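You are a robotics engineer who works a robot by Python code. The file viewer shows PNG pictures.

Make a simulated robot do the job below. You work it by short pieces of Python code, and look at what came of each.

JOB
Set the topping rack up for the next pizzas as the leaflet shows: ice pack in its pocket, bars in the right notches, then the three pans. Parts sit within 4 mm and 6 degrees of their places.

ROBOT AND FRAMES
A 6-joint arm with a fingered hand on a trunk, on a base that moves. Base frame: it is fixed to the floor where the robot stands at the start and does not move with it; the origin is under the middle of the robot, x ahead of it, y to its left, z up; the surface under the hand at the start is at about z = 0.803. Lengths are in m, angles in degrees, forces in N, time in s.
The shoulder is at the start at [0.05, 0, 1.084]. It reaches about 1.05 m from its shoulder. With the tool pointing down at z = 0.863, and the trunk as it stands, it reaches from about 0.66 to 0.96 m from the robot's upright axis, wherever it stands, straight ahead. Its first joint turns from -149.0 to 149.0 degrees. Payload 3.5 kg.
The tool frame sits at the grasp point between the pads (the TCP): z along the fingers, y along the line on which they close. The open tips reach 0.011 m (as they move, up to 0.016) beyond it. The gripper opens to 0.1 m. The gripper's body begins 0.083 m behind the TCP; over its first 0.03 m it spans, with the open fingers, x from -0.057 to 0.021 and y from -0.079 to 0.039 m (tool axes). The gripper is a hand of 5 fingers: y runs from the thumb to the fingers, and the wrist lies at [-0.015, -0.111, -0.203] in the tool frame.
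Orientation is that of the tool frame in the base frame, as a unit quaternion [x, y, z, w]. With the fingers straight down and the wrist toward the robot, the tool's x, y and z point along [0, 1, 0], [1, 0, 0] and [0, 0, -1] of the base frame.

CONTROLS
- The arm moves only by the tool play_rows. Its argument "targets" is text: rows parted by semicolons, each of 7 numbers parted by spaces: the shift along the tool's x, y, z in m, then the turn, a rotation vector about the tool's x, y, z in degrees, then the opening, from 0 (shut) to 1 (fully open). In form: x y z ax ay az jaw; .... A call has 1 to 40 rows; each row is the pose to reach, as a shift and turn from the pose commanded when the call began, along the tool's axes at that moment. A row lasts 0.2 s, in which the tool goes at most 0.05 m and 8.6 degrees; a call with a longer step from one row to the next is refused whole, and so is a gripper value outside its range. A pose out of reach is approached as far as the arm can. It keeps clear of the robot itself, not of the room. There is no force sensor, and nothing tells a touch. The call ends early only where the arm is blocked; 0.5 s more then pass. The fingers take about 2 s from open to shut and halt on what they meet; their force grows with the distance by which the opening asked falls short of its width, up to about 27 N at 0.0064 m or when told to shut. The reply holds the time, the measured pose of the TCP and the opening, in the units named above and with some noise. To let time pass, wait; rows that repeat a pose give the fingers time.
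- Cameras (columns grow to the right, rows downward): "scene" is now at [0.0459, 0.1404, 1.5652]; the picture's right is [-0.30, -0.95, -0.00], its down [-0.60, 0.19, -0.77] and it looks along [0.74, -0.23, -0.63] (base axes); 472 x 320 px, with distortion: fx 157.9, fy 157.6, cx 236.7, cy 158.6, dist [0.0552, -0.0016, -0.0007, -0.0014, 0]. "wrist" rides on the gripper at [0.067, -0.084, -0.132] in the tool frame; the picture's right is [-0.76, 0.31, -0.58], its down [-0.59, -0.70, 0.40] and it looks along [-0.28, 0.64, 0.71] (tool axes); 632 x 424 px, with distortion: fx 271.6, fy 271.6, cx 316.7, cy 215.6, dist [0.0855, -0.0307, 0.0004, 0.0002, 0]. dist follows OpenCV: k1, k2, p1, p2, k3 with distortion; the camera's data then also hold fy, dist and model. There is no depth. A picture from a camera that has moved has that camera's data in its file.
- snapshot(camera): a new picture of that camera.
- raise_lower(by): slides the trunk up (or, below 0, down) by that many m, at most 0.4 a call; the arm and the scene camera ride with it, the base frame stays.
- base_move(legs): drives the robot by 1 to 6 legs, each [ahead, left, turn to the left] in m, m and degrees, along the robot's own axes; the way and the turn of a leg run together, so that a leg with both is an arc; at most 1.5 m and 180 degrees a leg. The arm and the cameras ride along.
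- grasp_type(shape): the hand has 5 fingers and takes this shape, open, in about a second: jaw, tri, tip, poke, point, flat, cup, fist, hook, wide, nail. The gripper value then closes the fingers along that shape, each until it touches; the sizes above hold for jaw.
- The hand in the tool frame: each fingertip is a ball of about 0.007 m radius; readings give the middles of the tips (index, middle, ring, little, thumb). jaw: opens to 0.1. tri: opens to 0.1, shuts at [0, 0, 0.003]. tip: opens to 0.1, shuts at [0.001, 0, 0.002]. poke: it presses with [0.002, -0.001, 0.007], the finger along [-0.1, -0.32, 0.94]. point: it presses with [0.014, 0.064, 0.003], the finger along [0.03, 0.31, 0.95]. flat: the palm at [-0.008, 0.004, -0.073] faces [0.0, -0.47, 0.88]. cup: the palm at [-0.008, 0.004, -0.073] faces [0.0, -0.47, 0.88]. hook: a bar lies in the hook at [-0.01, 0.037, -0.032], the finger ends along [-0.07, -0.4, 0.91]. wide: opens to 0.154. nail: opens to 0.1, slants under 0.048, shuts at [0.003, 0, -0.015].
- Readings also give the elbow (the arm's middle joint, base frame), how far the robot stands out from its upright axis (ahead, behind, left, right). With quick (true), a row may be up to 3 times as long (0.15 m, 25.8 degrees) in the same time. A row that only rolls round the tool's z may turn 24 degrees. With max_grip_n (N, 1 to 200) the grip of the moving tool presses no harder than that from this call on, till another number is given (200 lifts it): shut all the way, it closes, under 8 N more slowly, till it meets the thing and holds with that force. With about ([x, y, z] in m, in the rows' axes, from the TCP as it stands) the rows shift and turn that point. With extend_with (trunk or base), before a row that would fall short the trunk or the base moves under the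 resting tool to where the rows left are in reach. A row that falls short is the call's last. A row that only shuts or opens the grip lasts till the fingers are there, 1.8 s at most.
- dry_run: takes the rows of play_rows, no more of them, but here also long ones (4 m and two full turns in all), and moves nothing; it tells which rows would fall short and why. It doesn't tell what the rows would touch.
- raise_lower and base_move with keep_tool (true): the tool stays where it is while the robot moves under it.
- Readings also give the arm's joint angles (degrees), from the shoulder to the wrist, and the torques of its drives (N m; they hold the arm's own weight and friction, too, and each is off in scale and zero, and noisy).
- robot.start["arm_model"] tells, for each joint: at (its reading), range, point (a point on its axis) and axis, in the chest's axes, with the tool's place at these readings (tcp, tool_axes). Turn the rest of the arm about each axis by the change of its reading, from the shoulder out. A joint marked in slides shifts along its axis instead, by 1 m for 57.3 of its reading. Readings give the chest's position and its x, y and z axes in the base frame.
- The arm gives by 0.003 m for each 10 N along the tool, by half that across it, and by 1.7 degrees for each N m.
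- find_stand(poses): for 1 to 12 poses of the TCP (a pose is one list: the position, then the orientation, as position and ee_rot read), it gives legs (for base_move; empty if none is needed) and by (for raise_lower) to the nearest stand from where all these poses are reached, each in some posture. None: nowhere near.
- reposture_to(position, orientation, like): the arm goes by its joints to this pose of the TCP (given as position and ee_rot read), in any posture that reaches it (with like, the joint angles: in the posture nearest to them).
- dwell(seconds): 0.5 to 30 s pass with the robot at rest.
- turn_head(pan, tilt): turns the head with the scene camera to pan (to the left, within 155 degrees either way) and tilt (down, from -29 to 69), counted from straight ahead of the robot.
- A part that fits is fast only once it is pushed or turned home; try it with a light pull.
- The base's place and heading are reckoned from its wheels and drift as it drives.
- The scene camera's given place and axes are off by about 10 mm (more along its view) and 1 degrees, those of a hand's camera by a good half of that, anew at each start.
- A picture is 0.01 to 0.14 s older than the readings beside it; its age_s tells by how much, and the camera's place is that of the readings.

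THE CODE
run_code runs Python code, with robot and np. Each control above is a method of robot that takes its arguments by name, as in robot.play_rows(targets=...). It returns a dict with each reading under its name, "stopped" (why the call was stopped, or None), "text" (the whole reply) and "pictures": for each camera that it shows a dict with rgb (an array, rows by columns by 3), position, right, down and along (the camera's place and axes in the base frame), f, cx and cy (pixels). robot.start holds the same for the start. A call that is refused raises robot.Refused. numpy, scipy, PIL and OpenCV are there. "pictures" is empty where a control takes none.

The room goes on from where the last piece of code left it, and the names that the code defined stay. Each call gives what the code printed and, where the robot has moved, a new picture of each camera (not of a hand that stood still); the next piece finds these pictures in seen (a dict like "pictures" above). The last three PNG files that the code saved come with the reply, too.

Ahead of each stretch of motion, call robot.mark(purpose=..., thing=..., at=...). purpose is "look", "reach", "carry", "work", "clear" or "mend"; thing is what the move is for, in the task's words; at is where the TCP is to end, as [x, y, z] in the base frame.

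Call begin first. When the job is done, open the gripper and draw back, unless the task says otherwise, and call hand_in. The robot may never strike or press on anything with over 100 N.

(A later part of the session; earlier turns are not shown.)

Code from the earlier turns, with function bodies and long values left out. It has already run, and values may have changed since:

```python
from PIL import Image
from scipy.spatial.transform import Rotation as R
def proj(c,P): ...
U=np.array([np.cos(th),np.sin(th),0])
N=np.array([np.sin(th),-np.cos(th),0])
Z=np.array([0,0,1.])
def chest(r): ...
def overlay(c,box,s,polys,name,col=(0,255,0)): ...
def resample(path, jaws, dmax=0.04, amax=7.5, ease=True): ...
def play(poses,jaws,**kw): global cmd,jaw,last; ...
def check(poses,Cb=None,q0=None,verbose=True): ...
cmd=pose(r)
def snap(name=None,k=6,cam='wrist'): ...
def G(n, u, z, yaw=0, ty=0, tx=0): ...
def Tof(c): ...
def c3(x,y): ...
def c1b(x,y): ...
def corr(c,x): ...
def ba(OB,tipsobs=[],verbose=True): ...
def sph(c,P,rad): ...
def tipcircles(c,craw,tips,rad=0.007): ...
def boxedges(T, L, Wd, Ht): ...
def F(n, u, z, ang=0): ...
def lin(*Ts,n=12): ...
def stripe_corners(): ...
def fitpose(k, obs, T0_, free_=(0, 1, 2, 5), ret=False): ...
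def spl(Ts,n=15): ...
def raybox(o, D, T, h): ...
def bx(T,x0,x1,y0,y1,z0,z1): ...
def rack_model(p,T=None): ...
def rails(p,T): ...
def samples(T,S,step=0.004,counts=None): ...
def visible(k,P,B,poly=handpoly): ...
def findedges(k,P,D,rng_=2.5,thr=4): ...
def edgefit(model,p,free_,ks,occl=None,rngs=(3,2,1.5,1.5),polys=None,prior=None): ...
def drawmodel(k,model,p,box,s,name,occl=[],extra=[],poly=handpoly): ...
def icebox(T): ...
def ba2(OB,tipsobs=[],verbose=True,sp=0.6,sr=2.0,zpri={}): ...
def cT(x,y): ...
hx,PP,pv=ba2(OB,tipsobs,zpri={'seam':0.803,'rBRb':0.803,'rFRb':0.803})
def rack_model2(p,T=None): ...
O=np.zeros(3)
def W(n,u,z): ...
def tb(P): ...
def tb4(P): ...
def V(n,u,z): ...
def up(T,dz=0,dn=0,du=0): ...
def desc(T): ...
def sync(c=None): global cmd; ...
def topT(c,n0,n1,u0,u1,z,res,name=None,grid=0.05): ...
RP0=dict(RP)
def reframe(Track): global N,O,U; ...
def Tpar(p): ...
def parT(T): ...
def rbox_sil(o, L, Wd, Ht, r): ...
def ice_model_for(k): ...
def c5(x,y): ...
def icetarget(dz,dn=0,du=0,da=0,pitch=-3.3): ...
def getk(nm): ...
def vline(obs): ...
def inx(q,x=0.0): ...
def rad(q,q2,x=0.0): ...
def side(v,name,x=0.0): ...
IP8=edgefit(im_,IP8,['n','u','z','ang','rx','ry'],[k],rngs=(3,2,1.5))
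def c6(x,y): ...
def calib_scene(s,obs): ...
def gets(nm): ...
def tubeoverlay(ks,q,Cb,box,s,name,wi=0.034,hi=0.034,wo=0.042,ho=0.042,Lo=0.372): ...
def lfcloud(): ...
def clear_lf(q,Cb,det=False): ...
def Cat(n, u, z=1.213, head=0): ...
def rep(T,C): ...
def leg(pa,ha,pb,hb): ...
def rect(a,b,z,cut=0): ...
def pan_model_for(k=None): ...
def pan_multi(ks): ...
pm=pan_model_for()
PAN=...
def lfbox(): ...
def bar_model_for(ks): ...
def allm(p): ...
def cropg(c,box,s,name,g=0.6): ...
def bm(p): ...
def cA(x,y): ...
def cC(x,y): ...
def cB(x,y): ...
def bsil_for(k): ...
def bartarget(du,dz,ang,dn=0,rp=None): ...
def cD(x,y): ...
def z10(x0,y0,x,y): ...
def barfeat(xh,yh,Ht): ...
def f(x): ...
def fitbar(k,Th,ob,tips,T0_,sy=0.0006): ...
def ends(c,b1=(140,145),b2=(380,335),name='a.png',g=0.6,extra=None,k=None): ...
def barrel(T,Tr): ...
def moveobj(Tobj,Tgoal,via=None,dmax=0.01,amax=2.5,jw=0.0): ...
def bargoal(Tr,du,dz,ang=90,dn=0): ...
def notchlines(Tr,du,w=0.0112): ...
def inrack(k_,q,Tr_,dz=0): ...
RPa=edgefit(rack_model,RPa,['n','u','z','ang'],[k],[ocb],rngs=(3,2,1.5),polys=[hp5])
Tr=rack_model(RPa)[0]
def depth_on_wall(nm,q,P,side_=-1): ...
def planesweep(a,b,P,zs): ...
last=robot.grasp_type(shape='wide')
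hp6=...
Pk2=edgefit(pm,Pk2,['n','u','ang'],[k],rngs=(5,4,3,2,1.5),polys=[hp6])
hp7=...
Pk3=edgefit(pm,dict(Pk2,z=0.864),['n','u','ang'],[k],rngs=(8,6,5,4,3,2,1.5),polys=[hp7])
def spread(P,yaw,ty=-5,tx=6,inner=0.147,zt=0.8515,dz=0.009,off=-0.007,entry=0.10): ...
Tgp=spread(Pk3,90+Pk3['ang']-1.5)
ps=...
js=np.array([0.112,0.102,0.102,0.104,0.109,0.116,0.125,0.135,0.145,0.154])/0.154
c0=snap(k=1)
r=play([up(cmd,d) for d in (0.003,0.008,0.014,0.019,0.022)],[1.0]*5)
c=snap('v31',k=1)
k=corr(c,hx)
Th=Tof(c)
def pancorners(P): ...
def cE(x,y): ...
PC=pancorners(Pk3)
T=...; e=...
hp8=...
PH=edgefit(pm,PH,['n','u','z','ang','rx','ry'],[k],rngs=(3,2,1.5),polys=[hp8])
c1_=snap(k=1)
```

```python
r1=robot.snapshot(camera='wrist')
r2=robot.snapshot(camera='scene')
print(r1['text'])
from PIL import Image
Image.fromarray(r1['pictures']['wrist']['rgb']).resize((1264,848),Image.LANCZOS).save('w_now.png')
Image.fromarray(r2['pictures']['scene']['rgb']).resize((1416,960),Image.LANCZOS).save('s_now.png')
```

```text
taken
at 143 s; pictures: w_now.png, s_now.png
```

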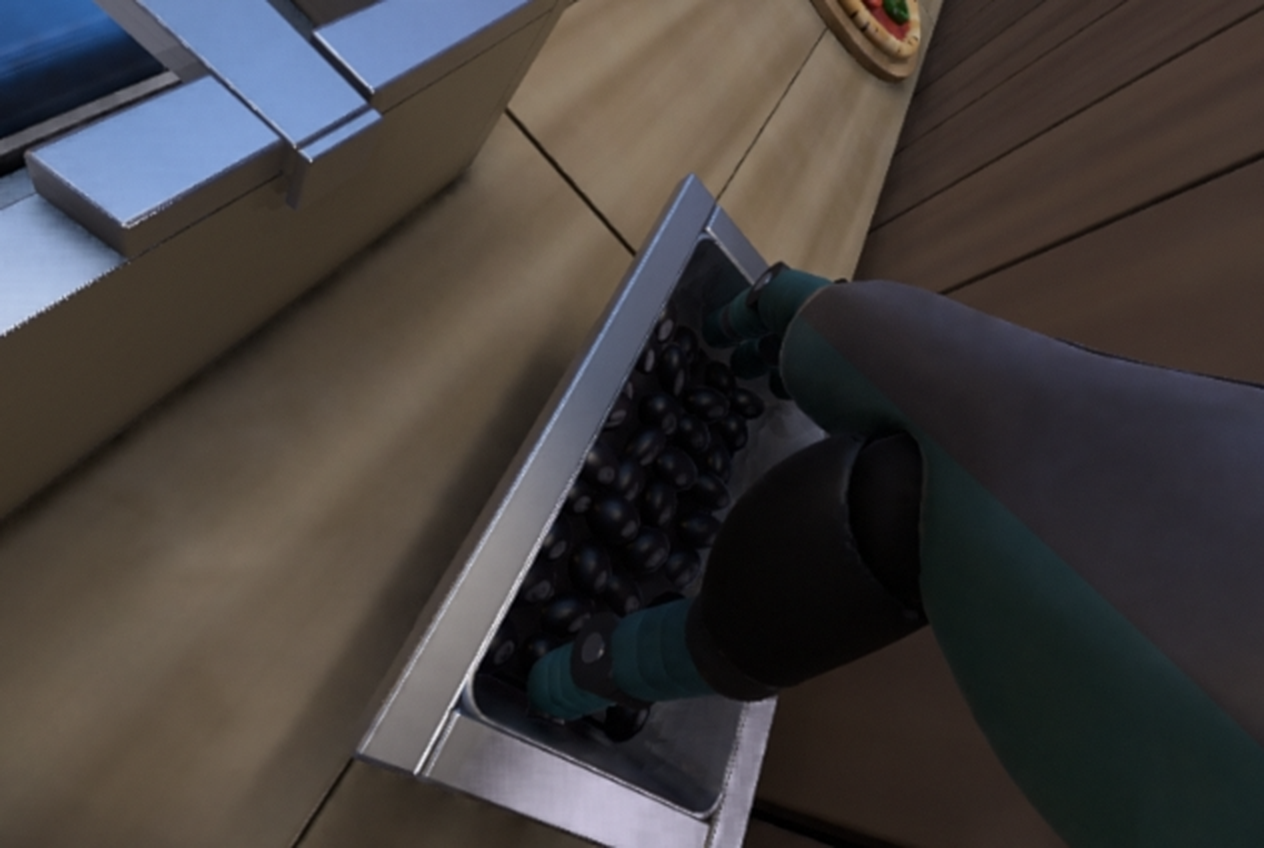

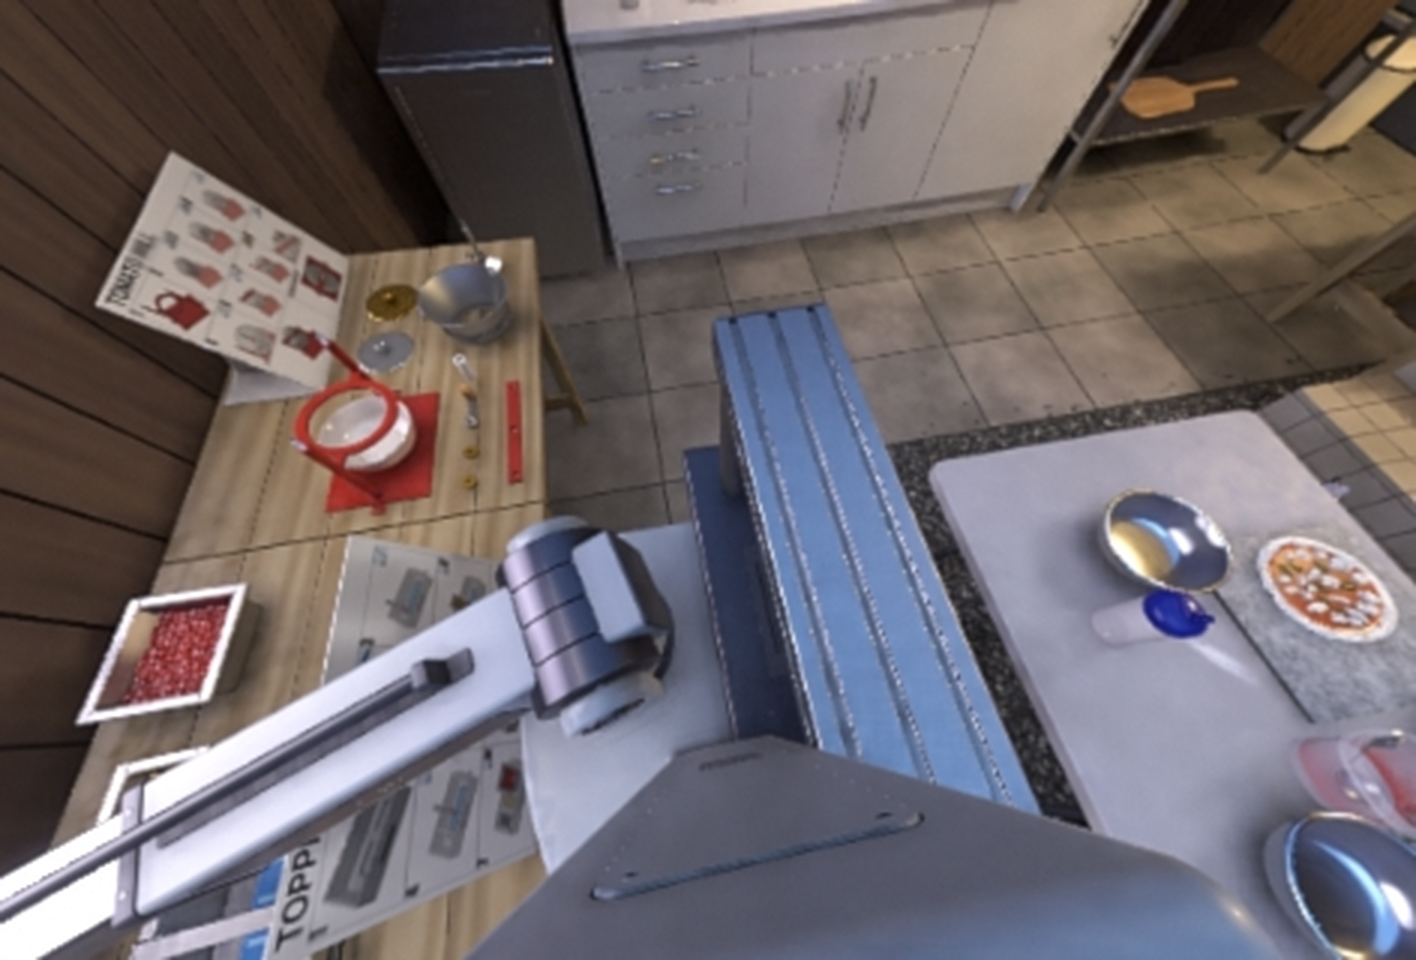

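```python
print(r1.keys())
print({k:v for k,v in last.items() if k not in('pictures','text')})
print(last['text'])
a=snap('h1',k=1); b=snap('h2',k=1)
print('diff',np.abs(a['rgb'].astype(float)-b['rgb']).mean(), np.abs(a['rgb'].astype(float)-r1['pictures']['wrist']['rgb']).mean())
print(PH)
```

```text
dict_keys(['stopped', 'text', 'taken', 'pictures'])
{'stopped': None, 'time': 139.0, 'position': [1.4736, 0.0618, 0.8638], 'ee_rot': [0.437, 0.897, -0.067, 0.018], 'finger_gap': 0.1436, 'shape': 'wide', 'fingertips': [[0.0069, 0.0844, -0.0217], [-0.01, 0.0878, -0.0186], [-0.0272, 0.0869, -0.0222], [-0.047, 0.0759, -0.0429], [0.0002, -0.0395, 0.007]], 'joint angles': [-16.5, 79.4, 0.0, 14.8, 31.0, -69.1, -85.4], 'joint torques': [-0.47, 21.6, -0.48, -7.49, 0.93, 0.16, 0.17], 'elbow': [1.3196, 0.0682, 1.0968], "joints allow a turn about the tool's z of": [190.0, -40.0], 'trunk travel left (down, up)': [-0.709, 0.001], 'robot x, y, heading': [0.79, 0.4829, -53.2], 'stands out': [0.8, 0.337, 0.397, 0.31], 'chest position': [0.792, 0.4872, 1.214], 'chest axes': [[0.5934, -0.8049, 0.0001], [0.8049, 0.5934, -0.0013], [0.001, 0.0009, 1.0]], 'head pan, tilt': [-100.1, 62.0]}
time: 139.0
position: [1.4736, 0.0618, 0.8638]
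ee_rot: [0.437, 0.897, -0.067, 0.018]
finger_gap: 0.1436
shape: wide
fingertips: [[0.0069, 0.0844, -0.0217], [-0.01, 0.0878, -0.0186], [-0.0272, 0.0869, -0.0222], [-0.047, 0.0759, -0.0429], [0.0002, -0.0395, 0.007]]
joint angles: [-16.5, 79.4, 0.0, 14.8, 31.0, -69.1, -85.4]
joint torques: [-0.47, 21.6, -0.48, -7.49, 0.93, 0.16, 0.17]
elbow: [1.3196, 0.0682, 1.0968]
joints allow a turn about the tool's z of: [190.0, -40.0]
trunk travel left (down, up): [-0.709, 0.001]
robot x, y, heading: [0.79, 0.4829, -53.2]
stands out: [0.8, 0.337, 0.397, 0.31]
chest position: [0.792, 0.4872, 1.214]
chest axes: [[0.5934, -0.8049, 0.0001], [0.8049, 0.5934, -0.0013], [0.001, 0.0009, 1.0]]
head pan, tilt: [-100.1, 62.0]
diff 3.5745337751771356 4.9470919413263275
{'rx': np.float64(-2.272291642440716), 'ry': np.float64(-10.971570600294427), 'L': 0.1745, 'fw': np.float64(0.013530543438347215), 'ft': 0.005, 'Ht': 0.063, 'z': np.float64(0.8810354139770866), 'n': np.float64(0.8269600388095444), 'u': np.float64(1.2333357139170578), 'ang': np.float64(6.596577688655862), 'Wd': 0.106}
at 145 s; pictures: none, as the robot has not moved
```

```python
c=snap('h3',k=6); c['frame']=(O.copy(),N.copy(),U.copy()); k=getk('h3')
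pc=pancorners(PH)
print(pc)
Tp=Tpar(PH)
for nm,v in pc.items(): print(nm,proj(k,(Tp@np.r_[v,1])[:3]).round(1))
im=overlay(k,np.array([150,60,450,424]),3,[],None)
Image.fromarray((255*(im/255.)**0.6).astype('u1')).save('a.png')
drawmodel(k,pm,PH,np.array([150,60,450,424]),3,'b.png',poly=hp8)
print(desc(Tof(c)), desc(cmd))
```

```text
{'LF': [0.08725, 0.053, 0], 'RF': [-0.08725, 0.053, 0], 'LB': [0.08725, -0.053, 0], 'RB': [-0.08725, -0.053, 0], 'iLF': [0.07504999999999999, 0.040799999999999996, 0], 'iRF': [-0.07504999999999999, 0.040799999999999996, 0], 'iRB': [-0.07504999999999999, -0.040799999999999996, 0]}
LF [[346.8  81.7]]
RF [[180.7 367.6]]
LB [[443.4 180.6]]
RB [[366.4 437.4]]
iLF [[353.1 108.7]]
iRF [[225.7 346.3]]
iRB [[358.3 404.1]]
n,u,z [0.8205 1.2134 0.8638] ang 91.56 zaxis(n,u) [ 5.2 -5.7] n,u,z [0.8197 1.2129 0.8645] ang 91.64 zaxis(n,u) [ 5.1 -5.8]
at 147 s; pictures: a.png, b.png
```

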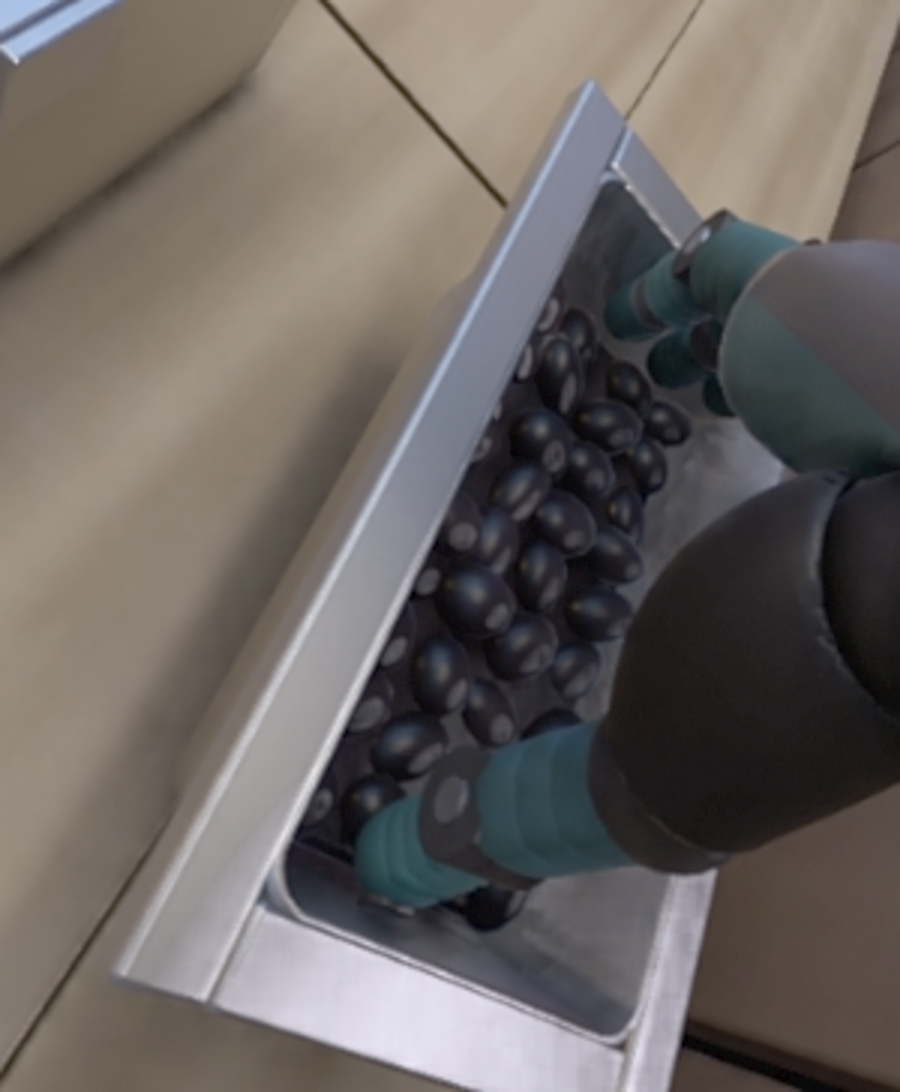

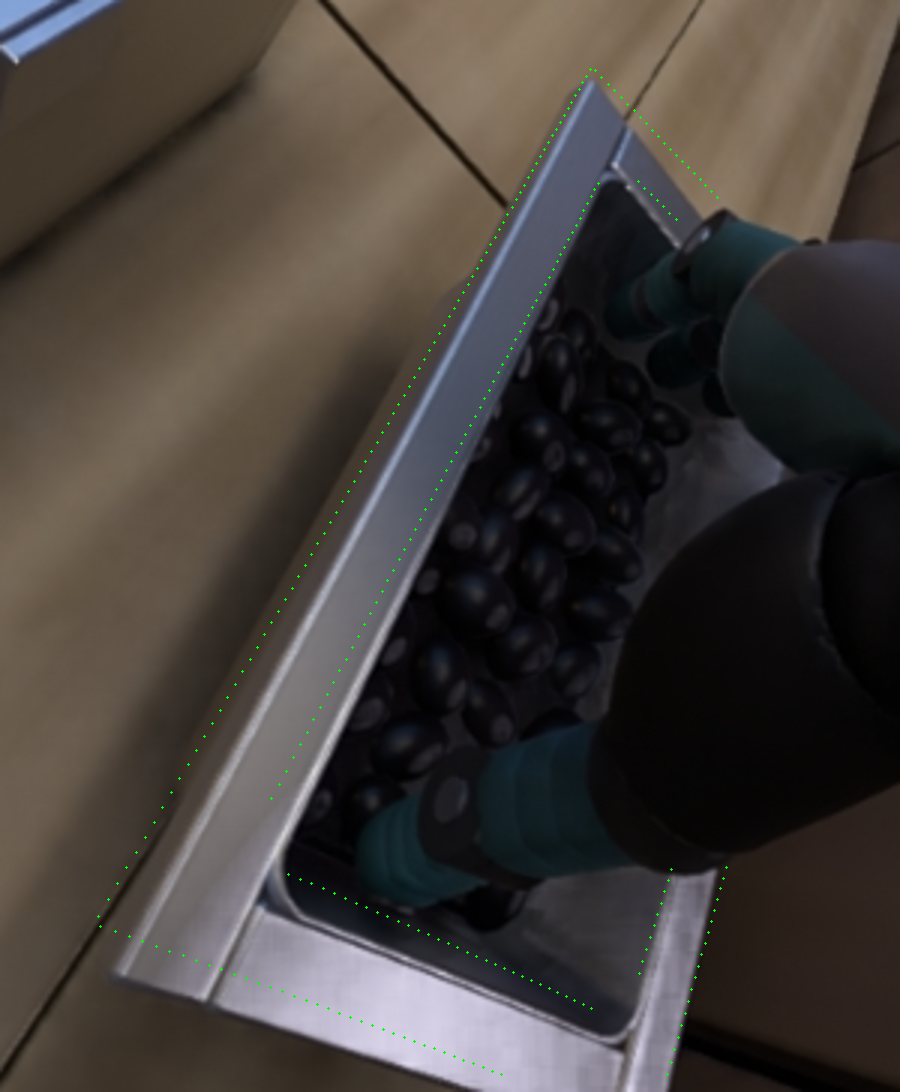

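```python
def px(x,y,box=(150,60),s=3): return (box[0]+x/s-0.5,box[1]+y/s-0.5)
obs=[(pc['LF'],px(591,80)),(pc['RF'],px(120,975)),(pc['iLF'],px(611,166)),(pc['iRF'],px(262,903)),(pc['iRB'],px(628,1048))]
T1,e=fitpose(k,obs,Tpar(PH),(0,1,2,3,4,5)); print(desc(T1),e)
P1=dict(PH); P1.update(parT(T1))
P1=edgefit(pm,P1,['n','u','z','ang','rx','ry'],[k],polys=[hp8])
drawmodel(k,pm,P1,np.array([150,60,450,424]),3,'b.png',poly=hp8)
T1=Tpar(P1); print(desc(T1))
for s1 in(1,-1):
  for s2 in (1,-1): print(s1,s2,tb4((T1@np.r_[s1*0.07,s2*0.036,-0.063,1])[:3]))
d=snap('h4',k=1); 
Image.fromarray(np.hstack([a['rgb'],d['rgb']])).save('a.png')
```

```text
n,u,z [0.8293 1.2321 0.8796] ang 7.09 zaxis(n,u) [ 5.9 -5.8] 0.8416561055812158
pts [115] med res 0.03 {'n': 0.8279, 'u': 1.2319, 'z': 0.8811, 'ang': 7.3997, 'rx': 4.6778, 'ry': -6.0754}
n,u,z [0.8279 1.2319 0.8811] ang 6.90 zaxis(n,u) [ 5.4 -5.4]
1 1 [0.7781 1.3024 0.8289]
1 -1 [0.8492 1.3116 0.8231]
-1 1 [0.7948 1.1642 0.8142]
-1 -1 [0.8659 1.1734 0.8083]
at 150 s; pictures: b.png, a.png
```

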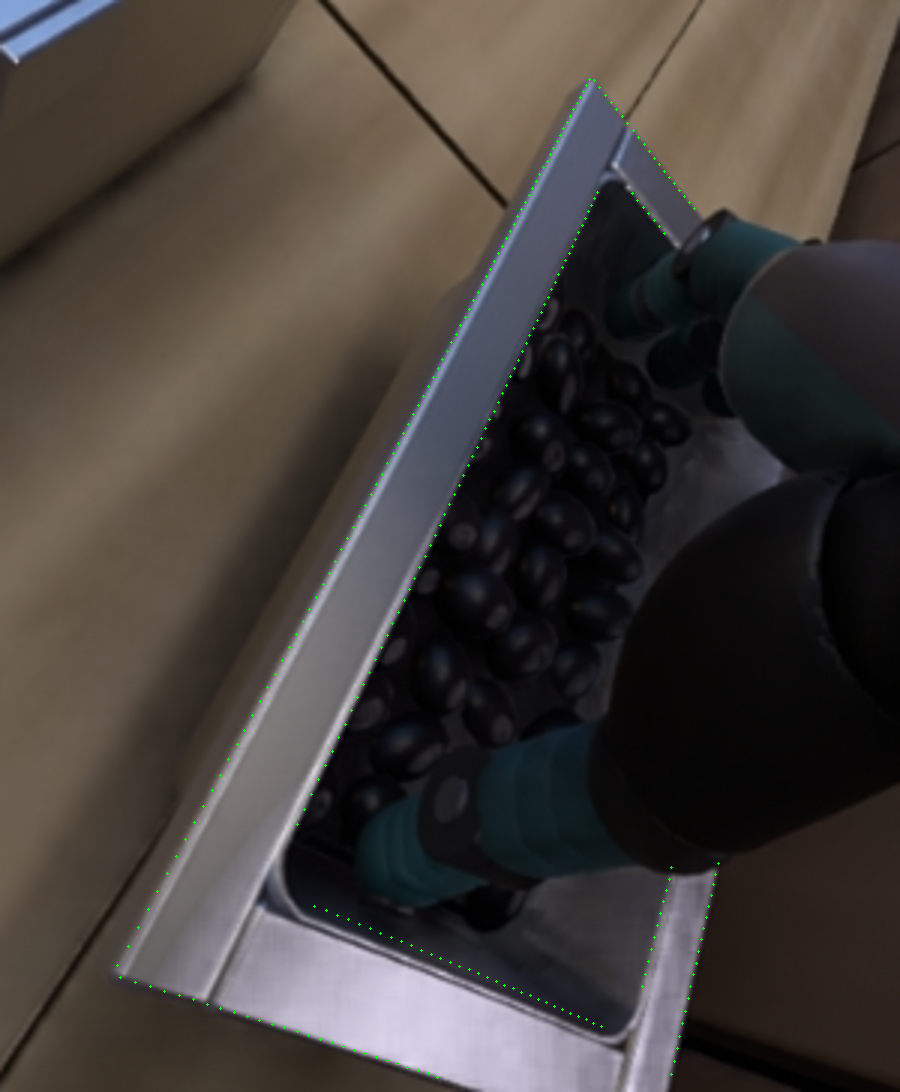

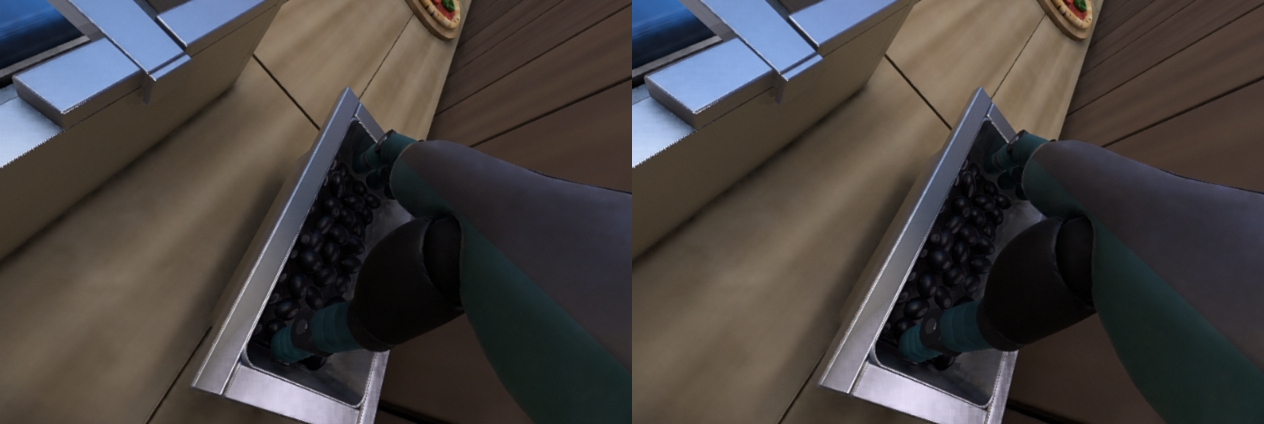

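```python
import time
ser=[]
for i in range(6):
    r=robot.dwell(seconds=0.5); last=r
    cc=snap('s%d'%i,k=1); cc['frame']=(O.copy(),N.copy(),U.copy()); ser.append((r['time'],r['fingertips'],r['finger_gap'],r['joint torques']))
Pq=dict(P1)
for i in range(6):
    print(ser[i])
    Pq=edgefit(pm,Pq,['n','u','z','ang','rx','ry'],[getk('s%d'%i)],polys=[hp8],rngs=(6,4,2,1.5))
```

```text
(152.5, [[0.0054, 0.0821, -0.0208], [-0.011, 0.0836, -0.0162], [-0.029, 0.0836, -0.0198], [-0.047, 0.0759, -0.0429], [0.0012, -0.0427, 0.0058]], 0.1436, [-1.01, 22.07, -0.43, -7.37, 0.9, 0.06, 0.13])
pts [127] med res 0.21 {'n': 0.8284, 'u': 1.2306, 'z': 0.8785, 'ang': 7.7532, 'rx': 3.3428, 'ry': -8.953}
(153.1, [[0.0054, 0.0821, -0.0208], [-0.011, 0.0836, -0.0162], [-0.0283, 0.0846, -0.0203], [-0.047, 0.0759, -0.0429], [-0.0015, -0.0424, 0.0059]], 0.1436, [-1.22, 21.92, -0.15, -7.61, 0.91, 0.11, 0.13])
pts [128] med res 0.21 {'n': 0.8289, 'u': 1.231, 'z': 0.8789, 'ang': 8.2874, 'rx': 2.7587, 'ry': -8.5669}
(153.8, [[0.0054, 0.0821, -0.0208], [-0.0105, 0.0846, -0.0167], [-0.0285, 0.0855, -0.0211], [-0.047, 0.0759, -0.0429], [0.0, -0.042, 0.0055]], 0.1435, [-0.53, 21.75, -0.22, -7.43, 0.92, 0.05, 0.16])
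pts [129] med res 0.24 {'n': 0.8285, 'u': 1.2309, 'z': 0.8789, 'ang': 8.063, 'rx': 2.4149, 'ry': -8.4423}
(154.4, [[0.0055, 0.0823, -0.02], [-0.0105, 0.0846, -0.0167], [-0.0275, 0.0845, -0.0206], [-0.047, 0.0759, -0.0429], [0.0, -0.042, 0.0055]], 0.1435, [-1.18, 22.06, -0.52, -7.63, 0.87, 0.1, 0.16])
pts [127] med res 0.21 {'n': 0.8284, 'u': 1.231, 'z': 0.8787, 'ang': 8.3647, 'rx': 3.2993, 'ry': -8.5804}
(155.0, [[0.0055, 0.0823, -0.02], [-0.0105, 0.0846, -0.0167], [-0.0275, 0.0845, -0.0206], [-0.047, 0.0759, -0.0429], [-0.0009, -0.0426, 0.0059]], 0.1435, [-1.23, 22.26, -0.5, -7.53, 0.94, 0.08, 0.22])
pts [127] med res 0.12 {'n': 0.8292, 'u': 1.2311, 'z': 0.8786, 'ang': 8.9778, 'rx': 3.3832, 'ry': -8.6883}
(155.6, [[0.0053, 0.0824, -0.0185], [-0.0104, 0.084, -0.0155], [-0.0275, 0.0845, -0.0206], [-0.047, 0.0759, -0.0429], [-0.0029, -0.0433, 0.006]], 0.143, [-1.22, 21.77, -0.18, -7.93, 0.91, 0.03, 0.13])
pts [126] med res 0.18 {'n': 0.8298, 'u': 1.2312, 'z': 0.8786, 'ang': 9.0836, 'rx': 2.3972, 'ry': -8.23}
at 156 s; pictures: scene, wrist
```

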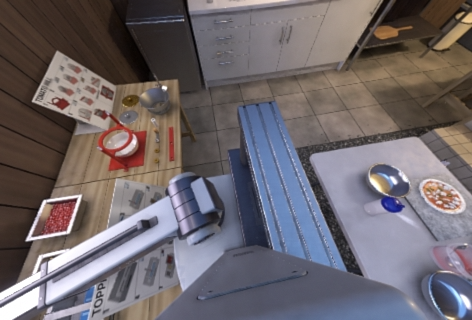

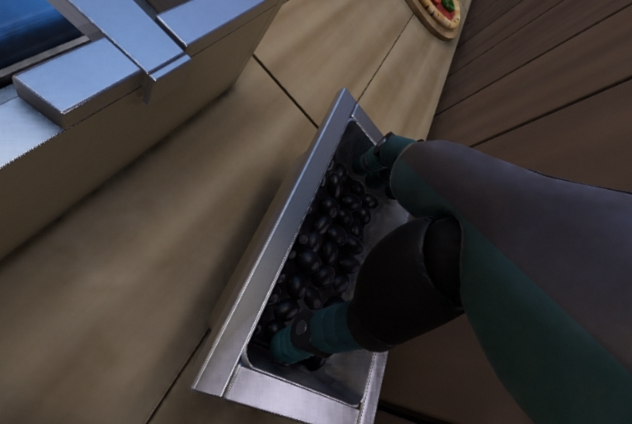

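```python
c=snap('h5',k=1); c['frame']=(O.copy(),N.copy(),U.copy()); k=getk('h5')
Pq=edgefit(pm,Pq,['n','u','z','ang','rx','ry'],[k],polys=[hp8],rngs=(6,4,2,1.5))
Tq=Tpar(Pq); Th=Tof(c); rel=np.linalg.inv(Tq)@Th
print(desc(Tq)); 
for t in last['fingertips']: print((rel@np.r_[t,1])[:3].round(4))
print('tool in pan frame',rel[:3,3].round(4),R.from_matrix(rel[:3,:3]).as_matrix().round(3))
for s1 in(1,-1):
  for s2 in (1,-1): print(s1,s2,tb4((Tq@np.r_[s1*0.072,s2*0.038,-0.063,1])[:3]))
Cb=chest(last)
for ty,tx in [(-5,6),(-5,10),(-5,14),(0,10),(-8,12)]:
    print(ty,tx,[rep(G(n,u,z,y,ty,tx),Cb) for n,u,z,y in [(0.82,1.21,0.845,98),(0.82,1.21,0.96,98),(0.63,1.282,0.96,180),(0.63,1.282,0.88,180),(0.768,0.98,0.845,90),(0.768,0.98,0.96,90),(0.63,1.1735,0.96,180),(0.63,1.1735,0.88,180)]])
print(IP8)
```

```text
pts [120] med res 0.21 {'n': 0.8312, 'u': 1.2309, 'z': 0.8778, 'ang': 9.5694, 'rx': 2.0209, 'ry': -9.6307}
n,u,z [0.8312 1.2309 0.8778] ang 9.23 zaxis(n,u) [ 3.6 -9.1]
[ 0.0667  0.0077 -0.0162]
[ 0.0655 -0.0082 -0.0172]
[ 0.0655 -0.0246 -0.01  ]
[ 0.0612 -0.04    0.0163]
[-0.061   0.016  -0.0058]
tool in pan frame [-0.0177  0.013  -0.0117] [[ 0.116  0.954 -0.277]
 [ 0.983 -0.151 -0.108]
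 [-0.145 -0.26  -0.955]]
1 1 [0.7784 1.3046 0.8291]
1 -1 [0.8533 1.3173 0.8264]
-1 1 [0.8012 1.1645 0.8051]
-1 -1 [0.8761 1.1771 0.8024]
-5 6 ['0.030(s15,p-71)', '0.085(s15,p-79)', '0.083(s12,p-111)', '0.043(s13,p-105)', '0.025(s10,p-76)', '0.084(s9,p-84)', '0.082(s10,p-113)', '0.039(s10,p-106)']
-5 10 ['0.033(s15,p-71)', '0.087(s15,p-79)', '0.086(s12,p-107)', '0.045(s12,p-101)', '0.028(s10,p-75)', '0.087(s9,p-83)', '0.084(s9,p-110)', '0.040(s9,p-103)']
-5 14 ['0.035(s16,p-71)', '0.090(s15,p-79)', '0.088(s11,p-104)', '0.046(s11,p-98)', '0.030(s10,p-74)', '0.089(s9,p-83)', '0.087(s8,p-106)', '0.042(s8,p-99)']
0 10 ['0.034(s17,p-76)', '0.088(s16,p-84)', '0.086(s12,p-110)', '0.046(s13,p-103)', '0.030(s11,p-79)', '0.087(s10,p-88)', '0.084(s9,p-111)', '0.041(s10,p-104)']
-8 12 ['0.033(s15,p-68)', '0.088(s14,p-76)', '0.086(s11,p-105)', '0.045(s11,p-98)', '0.027(s9,p-71)', '0.087(s9,p-80)', '0.085(s8,p-107)', '0.040(s9,p-100)']
{'L': np.float64(0.23955822667349802), 'Wd': np.float64(0.05409202826216345), 'Ht': np.float64(0.027495189418846495), 'r': 0.004, 'sp': 0.04, 'sw': np.float64(0.006685133917831425), 'sl': np.float64(0.036951593294276795), 'sz': 0.0004, 'n': np.float64(0.6122846729250191), 'u': np.float64(1.14589490224759), 'z': np.float64(0.8328705667765529), 'ang': np.float64(179.94285616820872), 'rx': np.float64(-2.0107372178614877), 'ry': np.float64(0.3453787797927942)}
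at 158 s; pictures: none, as the robot has not moved
```

```python
box=np.array([200,230,420,424])
tc=tipcircles(k,c,last['fingertips'])
S=[]
for zz in (0,-0.01,-0.02):
    a_,b_=0.0735,0.040
    S.append([(Tq@np.r_[x,y,zz,1])[:3] for x,y in [(a_,b_),(-a_,b_),(-a_,-b_),(a_,-b_)]])
im=overlay(k,box,5,tc+S,None); Image.fromarray((255*(im/255.)**0.55).astype('u1')).save('a.png')
box=np.array([310,80,430,220])
im=overlay(k,box,7,tc,None); Image.fromarray((255*(im/255.)**0.5).astype('u1')).save('b.png')
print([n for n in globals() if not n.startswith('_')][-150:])
```

```text
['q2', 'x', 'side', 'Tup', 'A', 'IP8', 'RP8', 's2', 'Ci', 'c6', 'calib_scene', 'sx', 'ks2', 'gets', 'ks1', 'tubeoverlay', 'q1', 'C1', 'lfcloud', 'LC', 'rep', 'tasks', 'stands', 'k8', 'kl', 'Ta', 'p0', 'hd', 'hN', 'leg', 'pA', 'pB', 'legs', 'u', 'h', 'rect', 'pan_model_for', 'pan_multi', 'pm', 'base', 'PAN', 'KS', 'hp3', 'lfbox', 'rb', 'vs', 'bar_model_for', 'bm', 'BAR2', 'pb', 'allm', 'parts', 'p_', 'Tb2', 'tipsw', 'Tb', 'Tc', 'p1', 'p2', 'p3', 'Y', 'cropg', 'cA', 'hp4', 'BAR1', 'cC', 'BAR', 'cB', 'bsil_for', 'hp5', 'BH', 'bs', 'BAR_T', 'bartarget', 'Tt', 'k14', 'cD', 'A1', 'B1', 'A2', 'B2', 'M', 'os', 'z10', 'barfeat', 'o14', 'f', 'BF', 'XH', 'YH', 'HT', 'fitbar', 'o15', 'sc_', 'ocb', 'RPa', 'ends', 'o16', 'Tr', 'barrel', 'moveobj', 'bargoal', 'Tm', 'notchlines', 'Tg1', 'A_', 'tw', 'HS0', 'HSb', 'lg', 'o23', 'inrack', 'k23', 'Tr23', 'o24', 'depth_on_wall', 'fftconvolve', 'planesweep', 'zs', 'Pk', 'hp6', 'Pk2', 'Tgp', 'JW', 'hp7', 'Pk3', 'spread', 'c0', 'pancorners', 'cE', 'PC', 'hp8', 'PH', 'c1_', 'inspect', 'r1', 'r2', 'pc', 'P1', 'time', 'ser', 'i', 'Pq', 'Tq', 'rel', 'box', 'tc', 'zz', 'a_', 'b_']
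at 158 s; pictures: a.png, b.png
```

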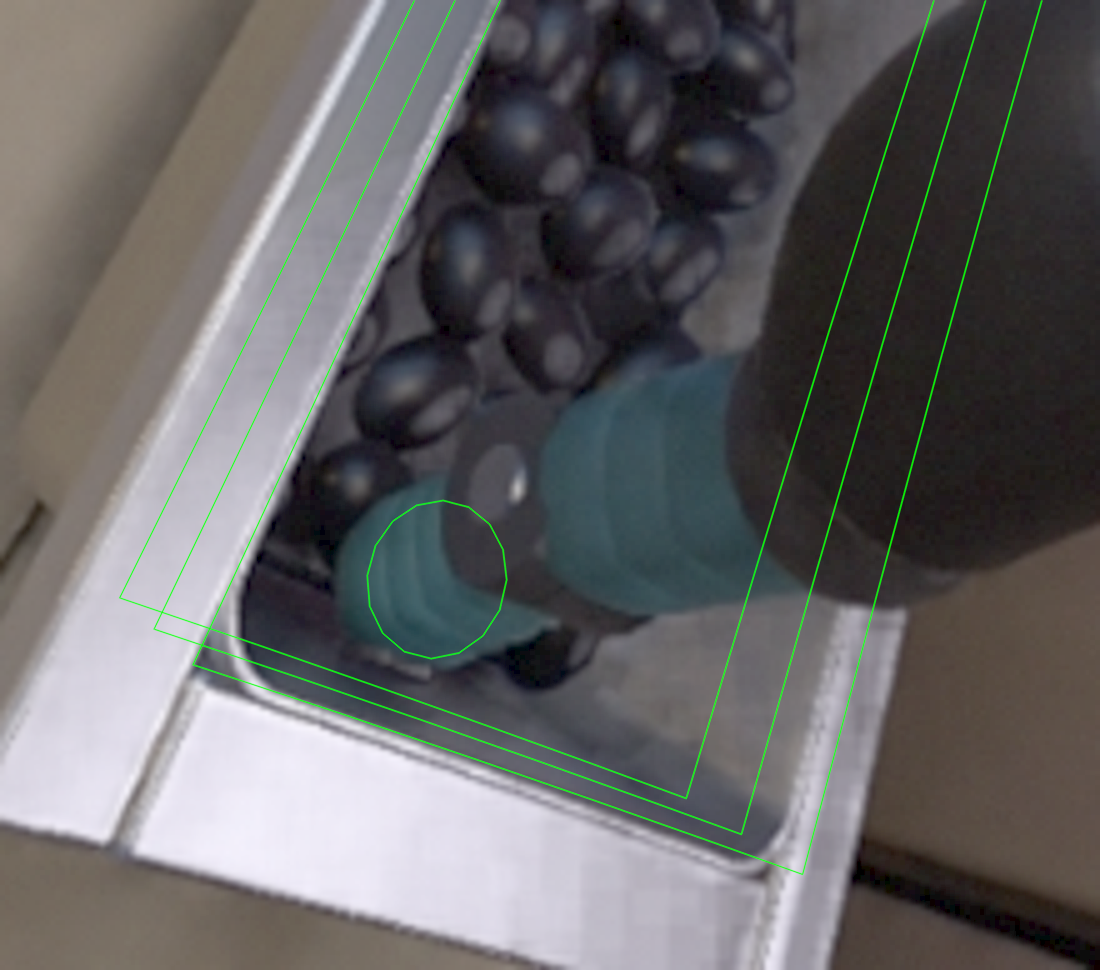

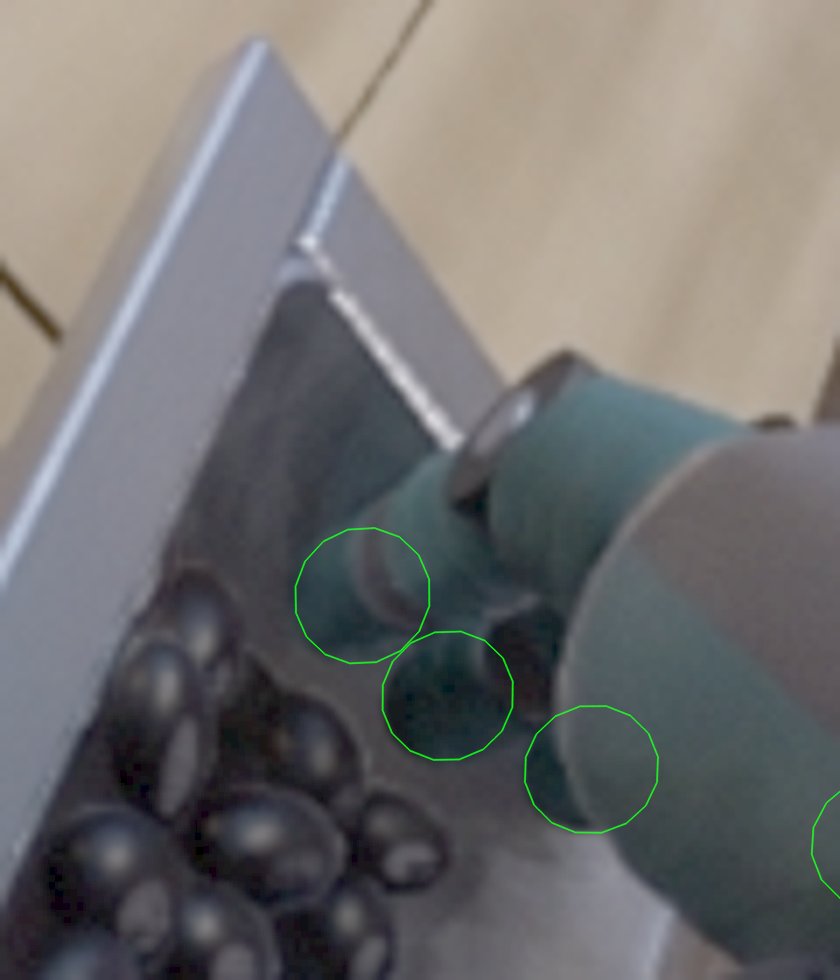

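```python
print(RP0); print(RPa); print(desc(Tr)); print(hp8); print(hp6); print(PAN)
def tipsg(g,D=0.127):
    yf=np.interp(g,[0.09,0.1,0.113,0.124,0.14,0.154],[0.052,0.057,0.0635,0.069,0.077,0.0835]); zf=np.interp(g,[0.09,0.1,0.113,0.124,0.14,0.154],[0.003,0.002,-0.0012,-0.005,-0.0115,-0.0185])
    yt=-(g/2+0.007)
    for _ in range(4):
        zt=np.interp(yt,[-0.065,-0.057,-0.049,-0.042,-0.03],[0.0005,0.003,0.005,0.006,0.006]); yt=max(-(g/2+0.007),yf-np.sqrt(D*D-(zt-zf)**2))
    return np.array([0,yf,zf]),np.array([0,yt,zt])
def spose(Tp,g,dyaw,D=0.127,depth=0.017,ty=-5,bias=-1.0,off=-0.004,along=0.0015):
    # tool pose that keeps the tips level and centred in the pan at opening g; dyaw = tool yaw minus pan angle
    pf,pt=tipsg(g,D); tx=np.degrees(np.arctan2(pt[2]-pf[2],pf[1]-pt[1]))+bias
    P=parT(Tp); Tg=G(0,0,0,P['ang']+dyaw,ty,tx); xh=Tg[:3,0].copy(); xh[2]=0; xh/=np.linalg.norm(xh); yh=np.cross(-Z,xh)
    Tg[:3,3]=Tp[:3,3]-depth*Z-off*xh+along*yh-Tg[:3,:3]@((pf+pt)/2); return Tg
Tl=F(Pq['n']-0.002,Pq['u']+0.006,0.8645,9.2)
print(desc(Tl))
for g in (0.108,0.113,0.124,0.14,0.154):
    T_=spose(Tl,g,90); print(g,desc(T_),rep(T_,Cb),[ (np.linalg.inv(Tl)@T_@np.r_[p,1])[:3].round(4) for p in tipsg(g)])
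print(desc(Tl@np.linalg.inv(Tq)@Th))
```

```text
{'n': np.float64(0.6117544135986315), 'u': np.float64(1.146538076482649), 'z': np.float64(0.8938729103473639), 'ang': np.float64(-0.15770666431397548), 'L': np.float64(0.3846846626881204), 'Wd': np.float64(0.1816290556121396), 't': np.float64(0.013248810282580419), 'Ht': np.float64(0.09315547564344273), 'a': np.float64(0.0813501670895919), 'b': np.float64(0.026518868566228062), 'nw': np.float64(0.022392680372849222), 'nd': np.float64(0.009207189581475263), 'fl': np.float64(0.08912926620387825), 'pl': np.float64(0.12152589903568009), 'pw': np.float64(0.028512038480982955), 'rt': np.float64(0.003071242832683461), 'rh': np.float64(0.00839303230585289), 'gap': 0.02}
{'n': np.float64(0.612569806106988), 'u': np.float64(1.1450181044713004), 'z': np.float64(0.8936941355166585), 'ang': np.float64(-0.2617260008104584), 'L': np.float64(0.3846846626881204), 'Wd': np.float64(0.1816290556121396), 't': np.float64(0.013248810282580419), 'Ht': np.float64(0.09315547564344273), 'a': np.float64(0.0813501670895919), 'b': np.float64(0.026518868566228062), 'nw': np.float64(0.022392680372849222), 'nd': np.float64(0.009207189581475263), 'fl': np.float64(0.08912926620387825), 'pl': np.float64(0.12152589903568009), 'pw': np.float64(0.028512038480982955), 'rt': np.float64(0.003071242832683461), 'rh': np.float64(0.00839303230585289), 'gap': 0.02}
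n,u,z [0.6126 1.145  0.8937] ang -0.26 zaxis(n,u) [0. 0.]
[[262 335]
 [275 315]
 [305 300]
 [348 290]
 [355 262]
 [385 232]
 [392 205]
 [365 185]
 [350 160]
 [385 125]
 [420 135]
 [470 140]
 [632 178]
 [632 424]
 [500 424]
 [465 322]
 [395 345]
 [345 350]
 [325 362]
 [275 358]]
[[248 380]
 [262 350]
 [318 325]
 [335 290]
 [350 255]
 [365 235]
 [338 225]
 [322 200]
 [345 178]
 [385 155]
 [408 135]
 [470 140]
 [632 178]
 [632 424]
 [500 424]
 [465 322]
 [385 366]
 [345 385]
 [318 402]
 [255 405]]
{'black': {'rx': 0, 'ry': 0, 'L': np.float64(0.1730489833807012), 'fw': np.float64(0.013530543438347215), 'ft': 0.003, 'Ht': 0.063, 'z': np.float64(0.866637018558917), 'n': np.float64(0.8249054443144939), 'u': np.float64(1.2159642957189423), 'ang': np.float64(1.93006816267234), 'Wd': np.float64(0.10551732994746334)}, 'yellow': {'rx': 0, 'ry': 0, 'L': np.float64(0.17454161739598192), 'fw': np.float64(0.013159232696951403), 'ft': 0.003, 'Ht': 0.063, 'z': np.float64(0.8649375948134098), 'n': np.float64(0.7942642075380437), 'u': np.float64(0.9973947226385124), 'ang': np.float64(0.220096825035273), 'Wd': np.float64(0.1060815149935717)}, 'red': {'rx': 0, 'ry': 0, 'L': np.float64(0.17597235213347395), 'fw': np.float64(0.014098398485162308), 'ft': 0.003, 'Ht': 0.063, 'z': np.float64(0.8631656992664551), 'n': np.float64(0.8138967497922368), 'u': np.float64(0.7597239375433635), 'ang': np.float64(-1.8743173143798917), 'Wd': np.float64(0.16267441782177486)}}
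n,u,z [0.8292 1.2369 0.8645] ang 9.20 zaxis(n,u) [0. 0.]
0.108 n,u,z [0.8249 1.2377 0.8484] ang 99.20 zaxis(n,u) [4.9 1. ] 0.028(s16,p-72) [array([ 0.0625,  0.0041, -0.0159]), array([-0.0595,  0.0039, -0.0181])]
0.113 n,u,z [0.825  1.2377 0.8474] ang 99.20 zaxis(n,u) [4.9 0.8] 0.028(s16,p-72) [array([ 0.065 ,  0.0041, -0.0159]), array([-0.062 ,  0.0039, -0.0181])]
0.124 n,u,z [0.826  1.2321 0.8466] ang 99.20 zaxis(n,u) [ 5.3 -1.7] 0.030(s16,p-72) [array([ 0.065 ,  0.0041, -0.0159]), array([-0.062 ,  0.0039, -0.0181])]
0.14 n,u,z [0.8274 1.2236 0.8459] ang 99.20 zaxis(n,u) [ 5.9 -5.6] 0.032(s16,p-72) [array([ 0.065 ,  0.0041, -0.0159]), array([-0.062 ,  0.0039, -0.0181])]
0.154 n,u,z [0.8287 1.2161 0.8451] ang 99.20 zaxis(n,u) [ 6.5 -9.2] 0.034(s16,p-72) [array([ 0.065 ,  0.0041, -0.0159]), array([-0.062 ,  0.0039, -0.0181])]
n,u,z [0.8192 1.2174 0.8528] ang 92.46 zaxis(n,u) [  8.7 -14.7]
at 158 s; pictures: none, as the robot has not moved
```

```python
GW=0.154
Tlv=Tl@np.linalg.inv(Tq)@cmd
D0=Tlv@np.linalg.inv(spose(Tl,0.154,90))
ps,_=resample(lin(cmd,Tlv),[0]*13,dmax=0.005,amax=2.5); js=[1.0]*len(ps)
for g in (0.144,0.133,0.122,0.112,0.104):
    ps.append(D0@spose(Tl,g,90)); js.append(g/GW)
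Te=spose(Tl,0.104,91.5)
p2,_=resample(lin(ps[-1],Te),[0]*13,dmax=0.006,amax=3); ps+=p2; js+=[0.104/GW]*len(p2)
check(ps)
robot.mark(purpose='mend',thing='olive pan',at=[float(v) for v in Te[:3,3]])
r=play(ps,js); print(r['fingertips'],r['joint torques'])
c=snap('o1',k=5); c['frame']=(O.copy(),N.copy(),U.copy()); k=getk('o1')
Po=dict(Pq); Po.update(parT(Tl))
Po=edgefit(pm,Po,['n','u','z','ang','rx','ry'],[k],polys=[hp6],rngs=(8,5,3,1.5))
drawmodel(k,pm,Po,np.array([150,60,500,424]),3,'b.png',poly=hp6)
rel=np.linalg.inv(Tpar(Po))@Tof(c)
for t in last['fingertips']: print((rel@np.r_[t,1])[:3].round(4))
```

```text
rows 15 min leaflet clear 0.029 at 14 qmin [-19.9  77.8   0.   14.5  20.1 -73.2 -96.6] qmax [-16.2  79.5   0.   16.4  38.7 -64.9 -80.6] max step [0.8 0.3 0.  0.5 3.2 2.1 2.5]
t 161.2 tcp [0.826 1.238 0.849] err mm [0.7 0.4 0.1] deg [ 0.1 -0.1 -0.3] gap 0.1029 q [-16.2, 77.8, 0.0, 16.4, 38.8, -73.0, -96.4] stopped None
[[0.0058, 0.057, -0.0011], [-0.0117, 0.0581, 0.0035], [-0.0271, 0.0595, -0.0009], [-0.0428, 0.055, -0.0218], [0.0002, -0.0599, 0.0021]] [-0.93, 19.94, -0.39, -7.9, 0.58, -0.16, 0.15]
pts [69] med res 0.30 {'n': 0.8262, 'u': 1.2374, 'z': 0.8633, 'ang': 12.4735, 'rx': 2.219, 'ry': -0.902}
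[ 0.0572  0.0039 -0.0135]
[ 0.0577 -0.014  -0.0158]
[ 0.0586 -0.0288 -0.0095]
[ 0.0538 -0.0415  0.0133]
[-0.0599  0.0019 -0.0152]
at 161 s; pictures: scene, wrist, b.png
```

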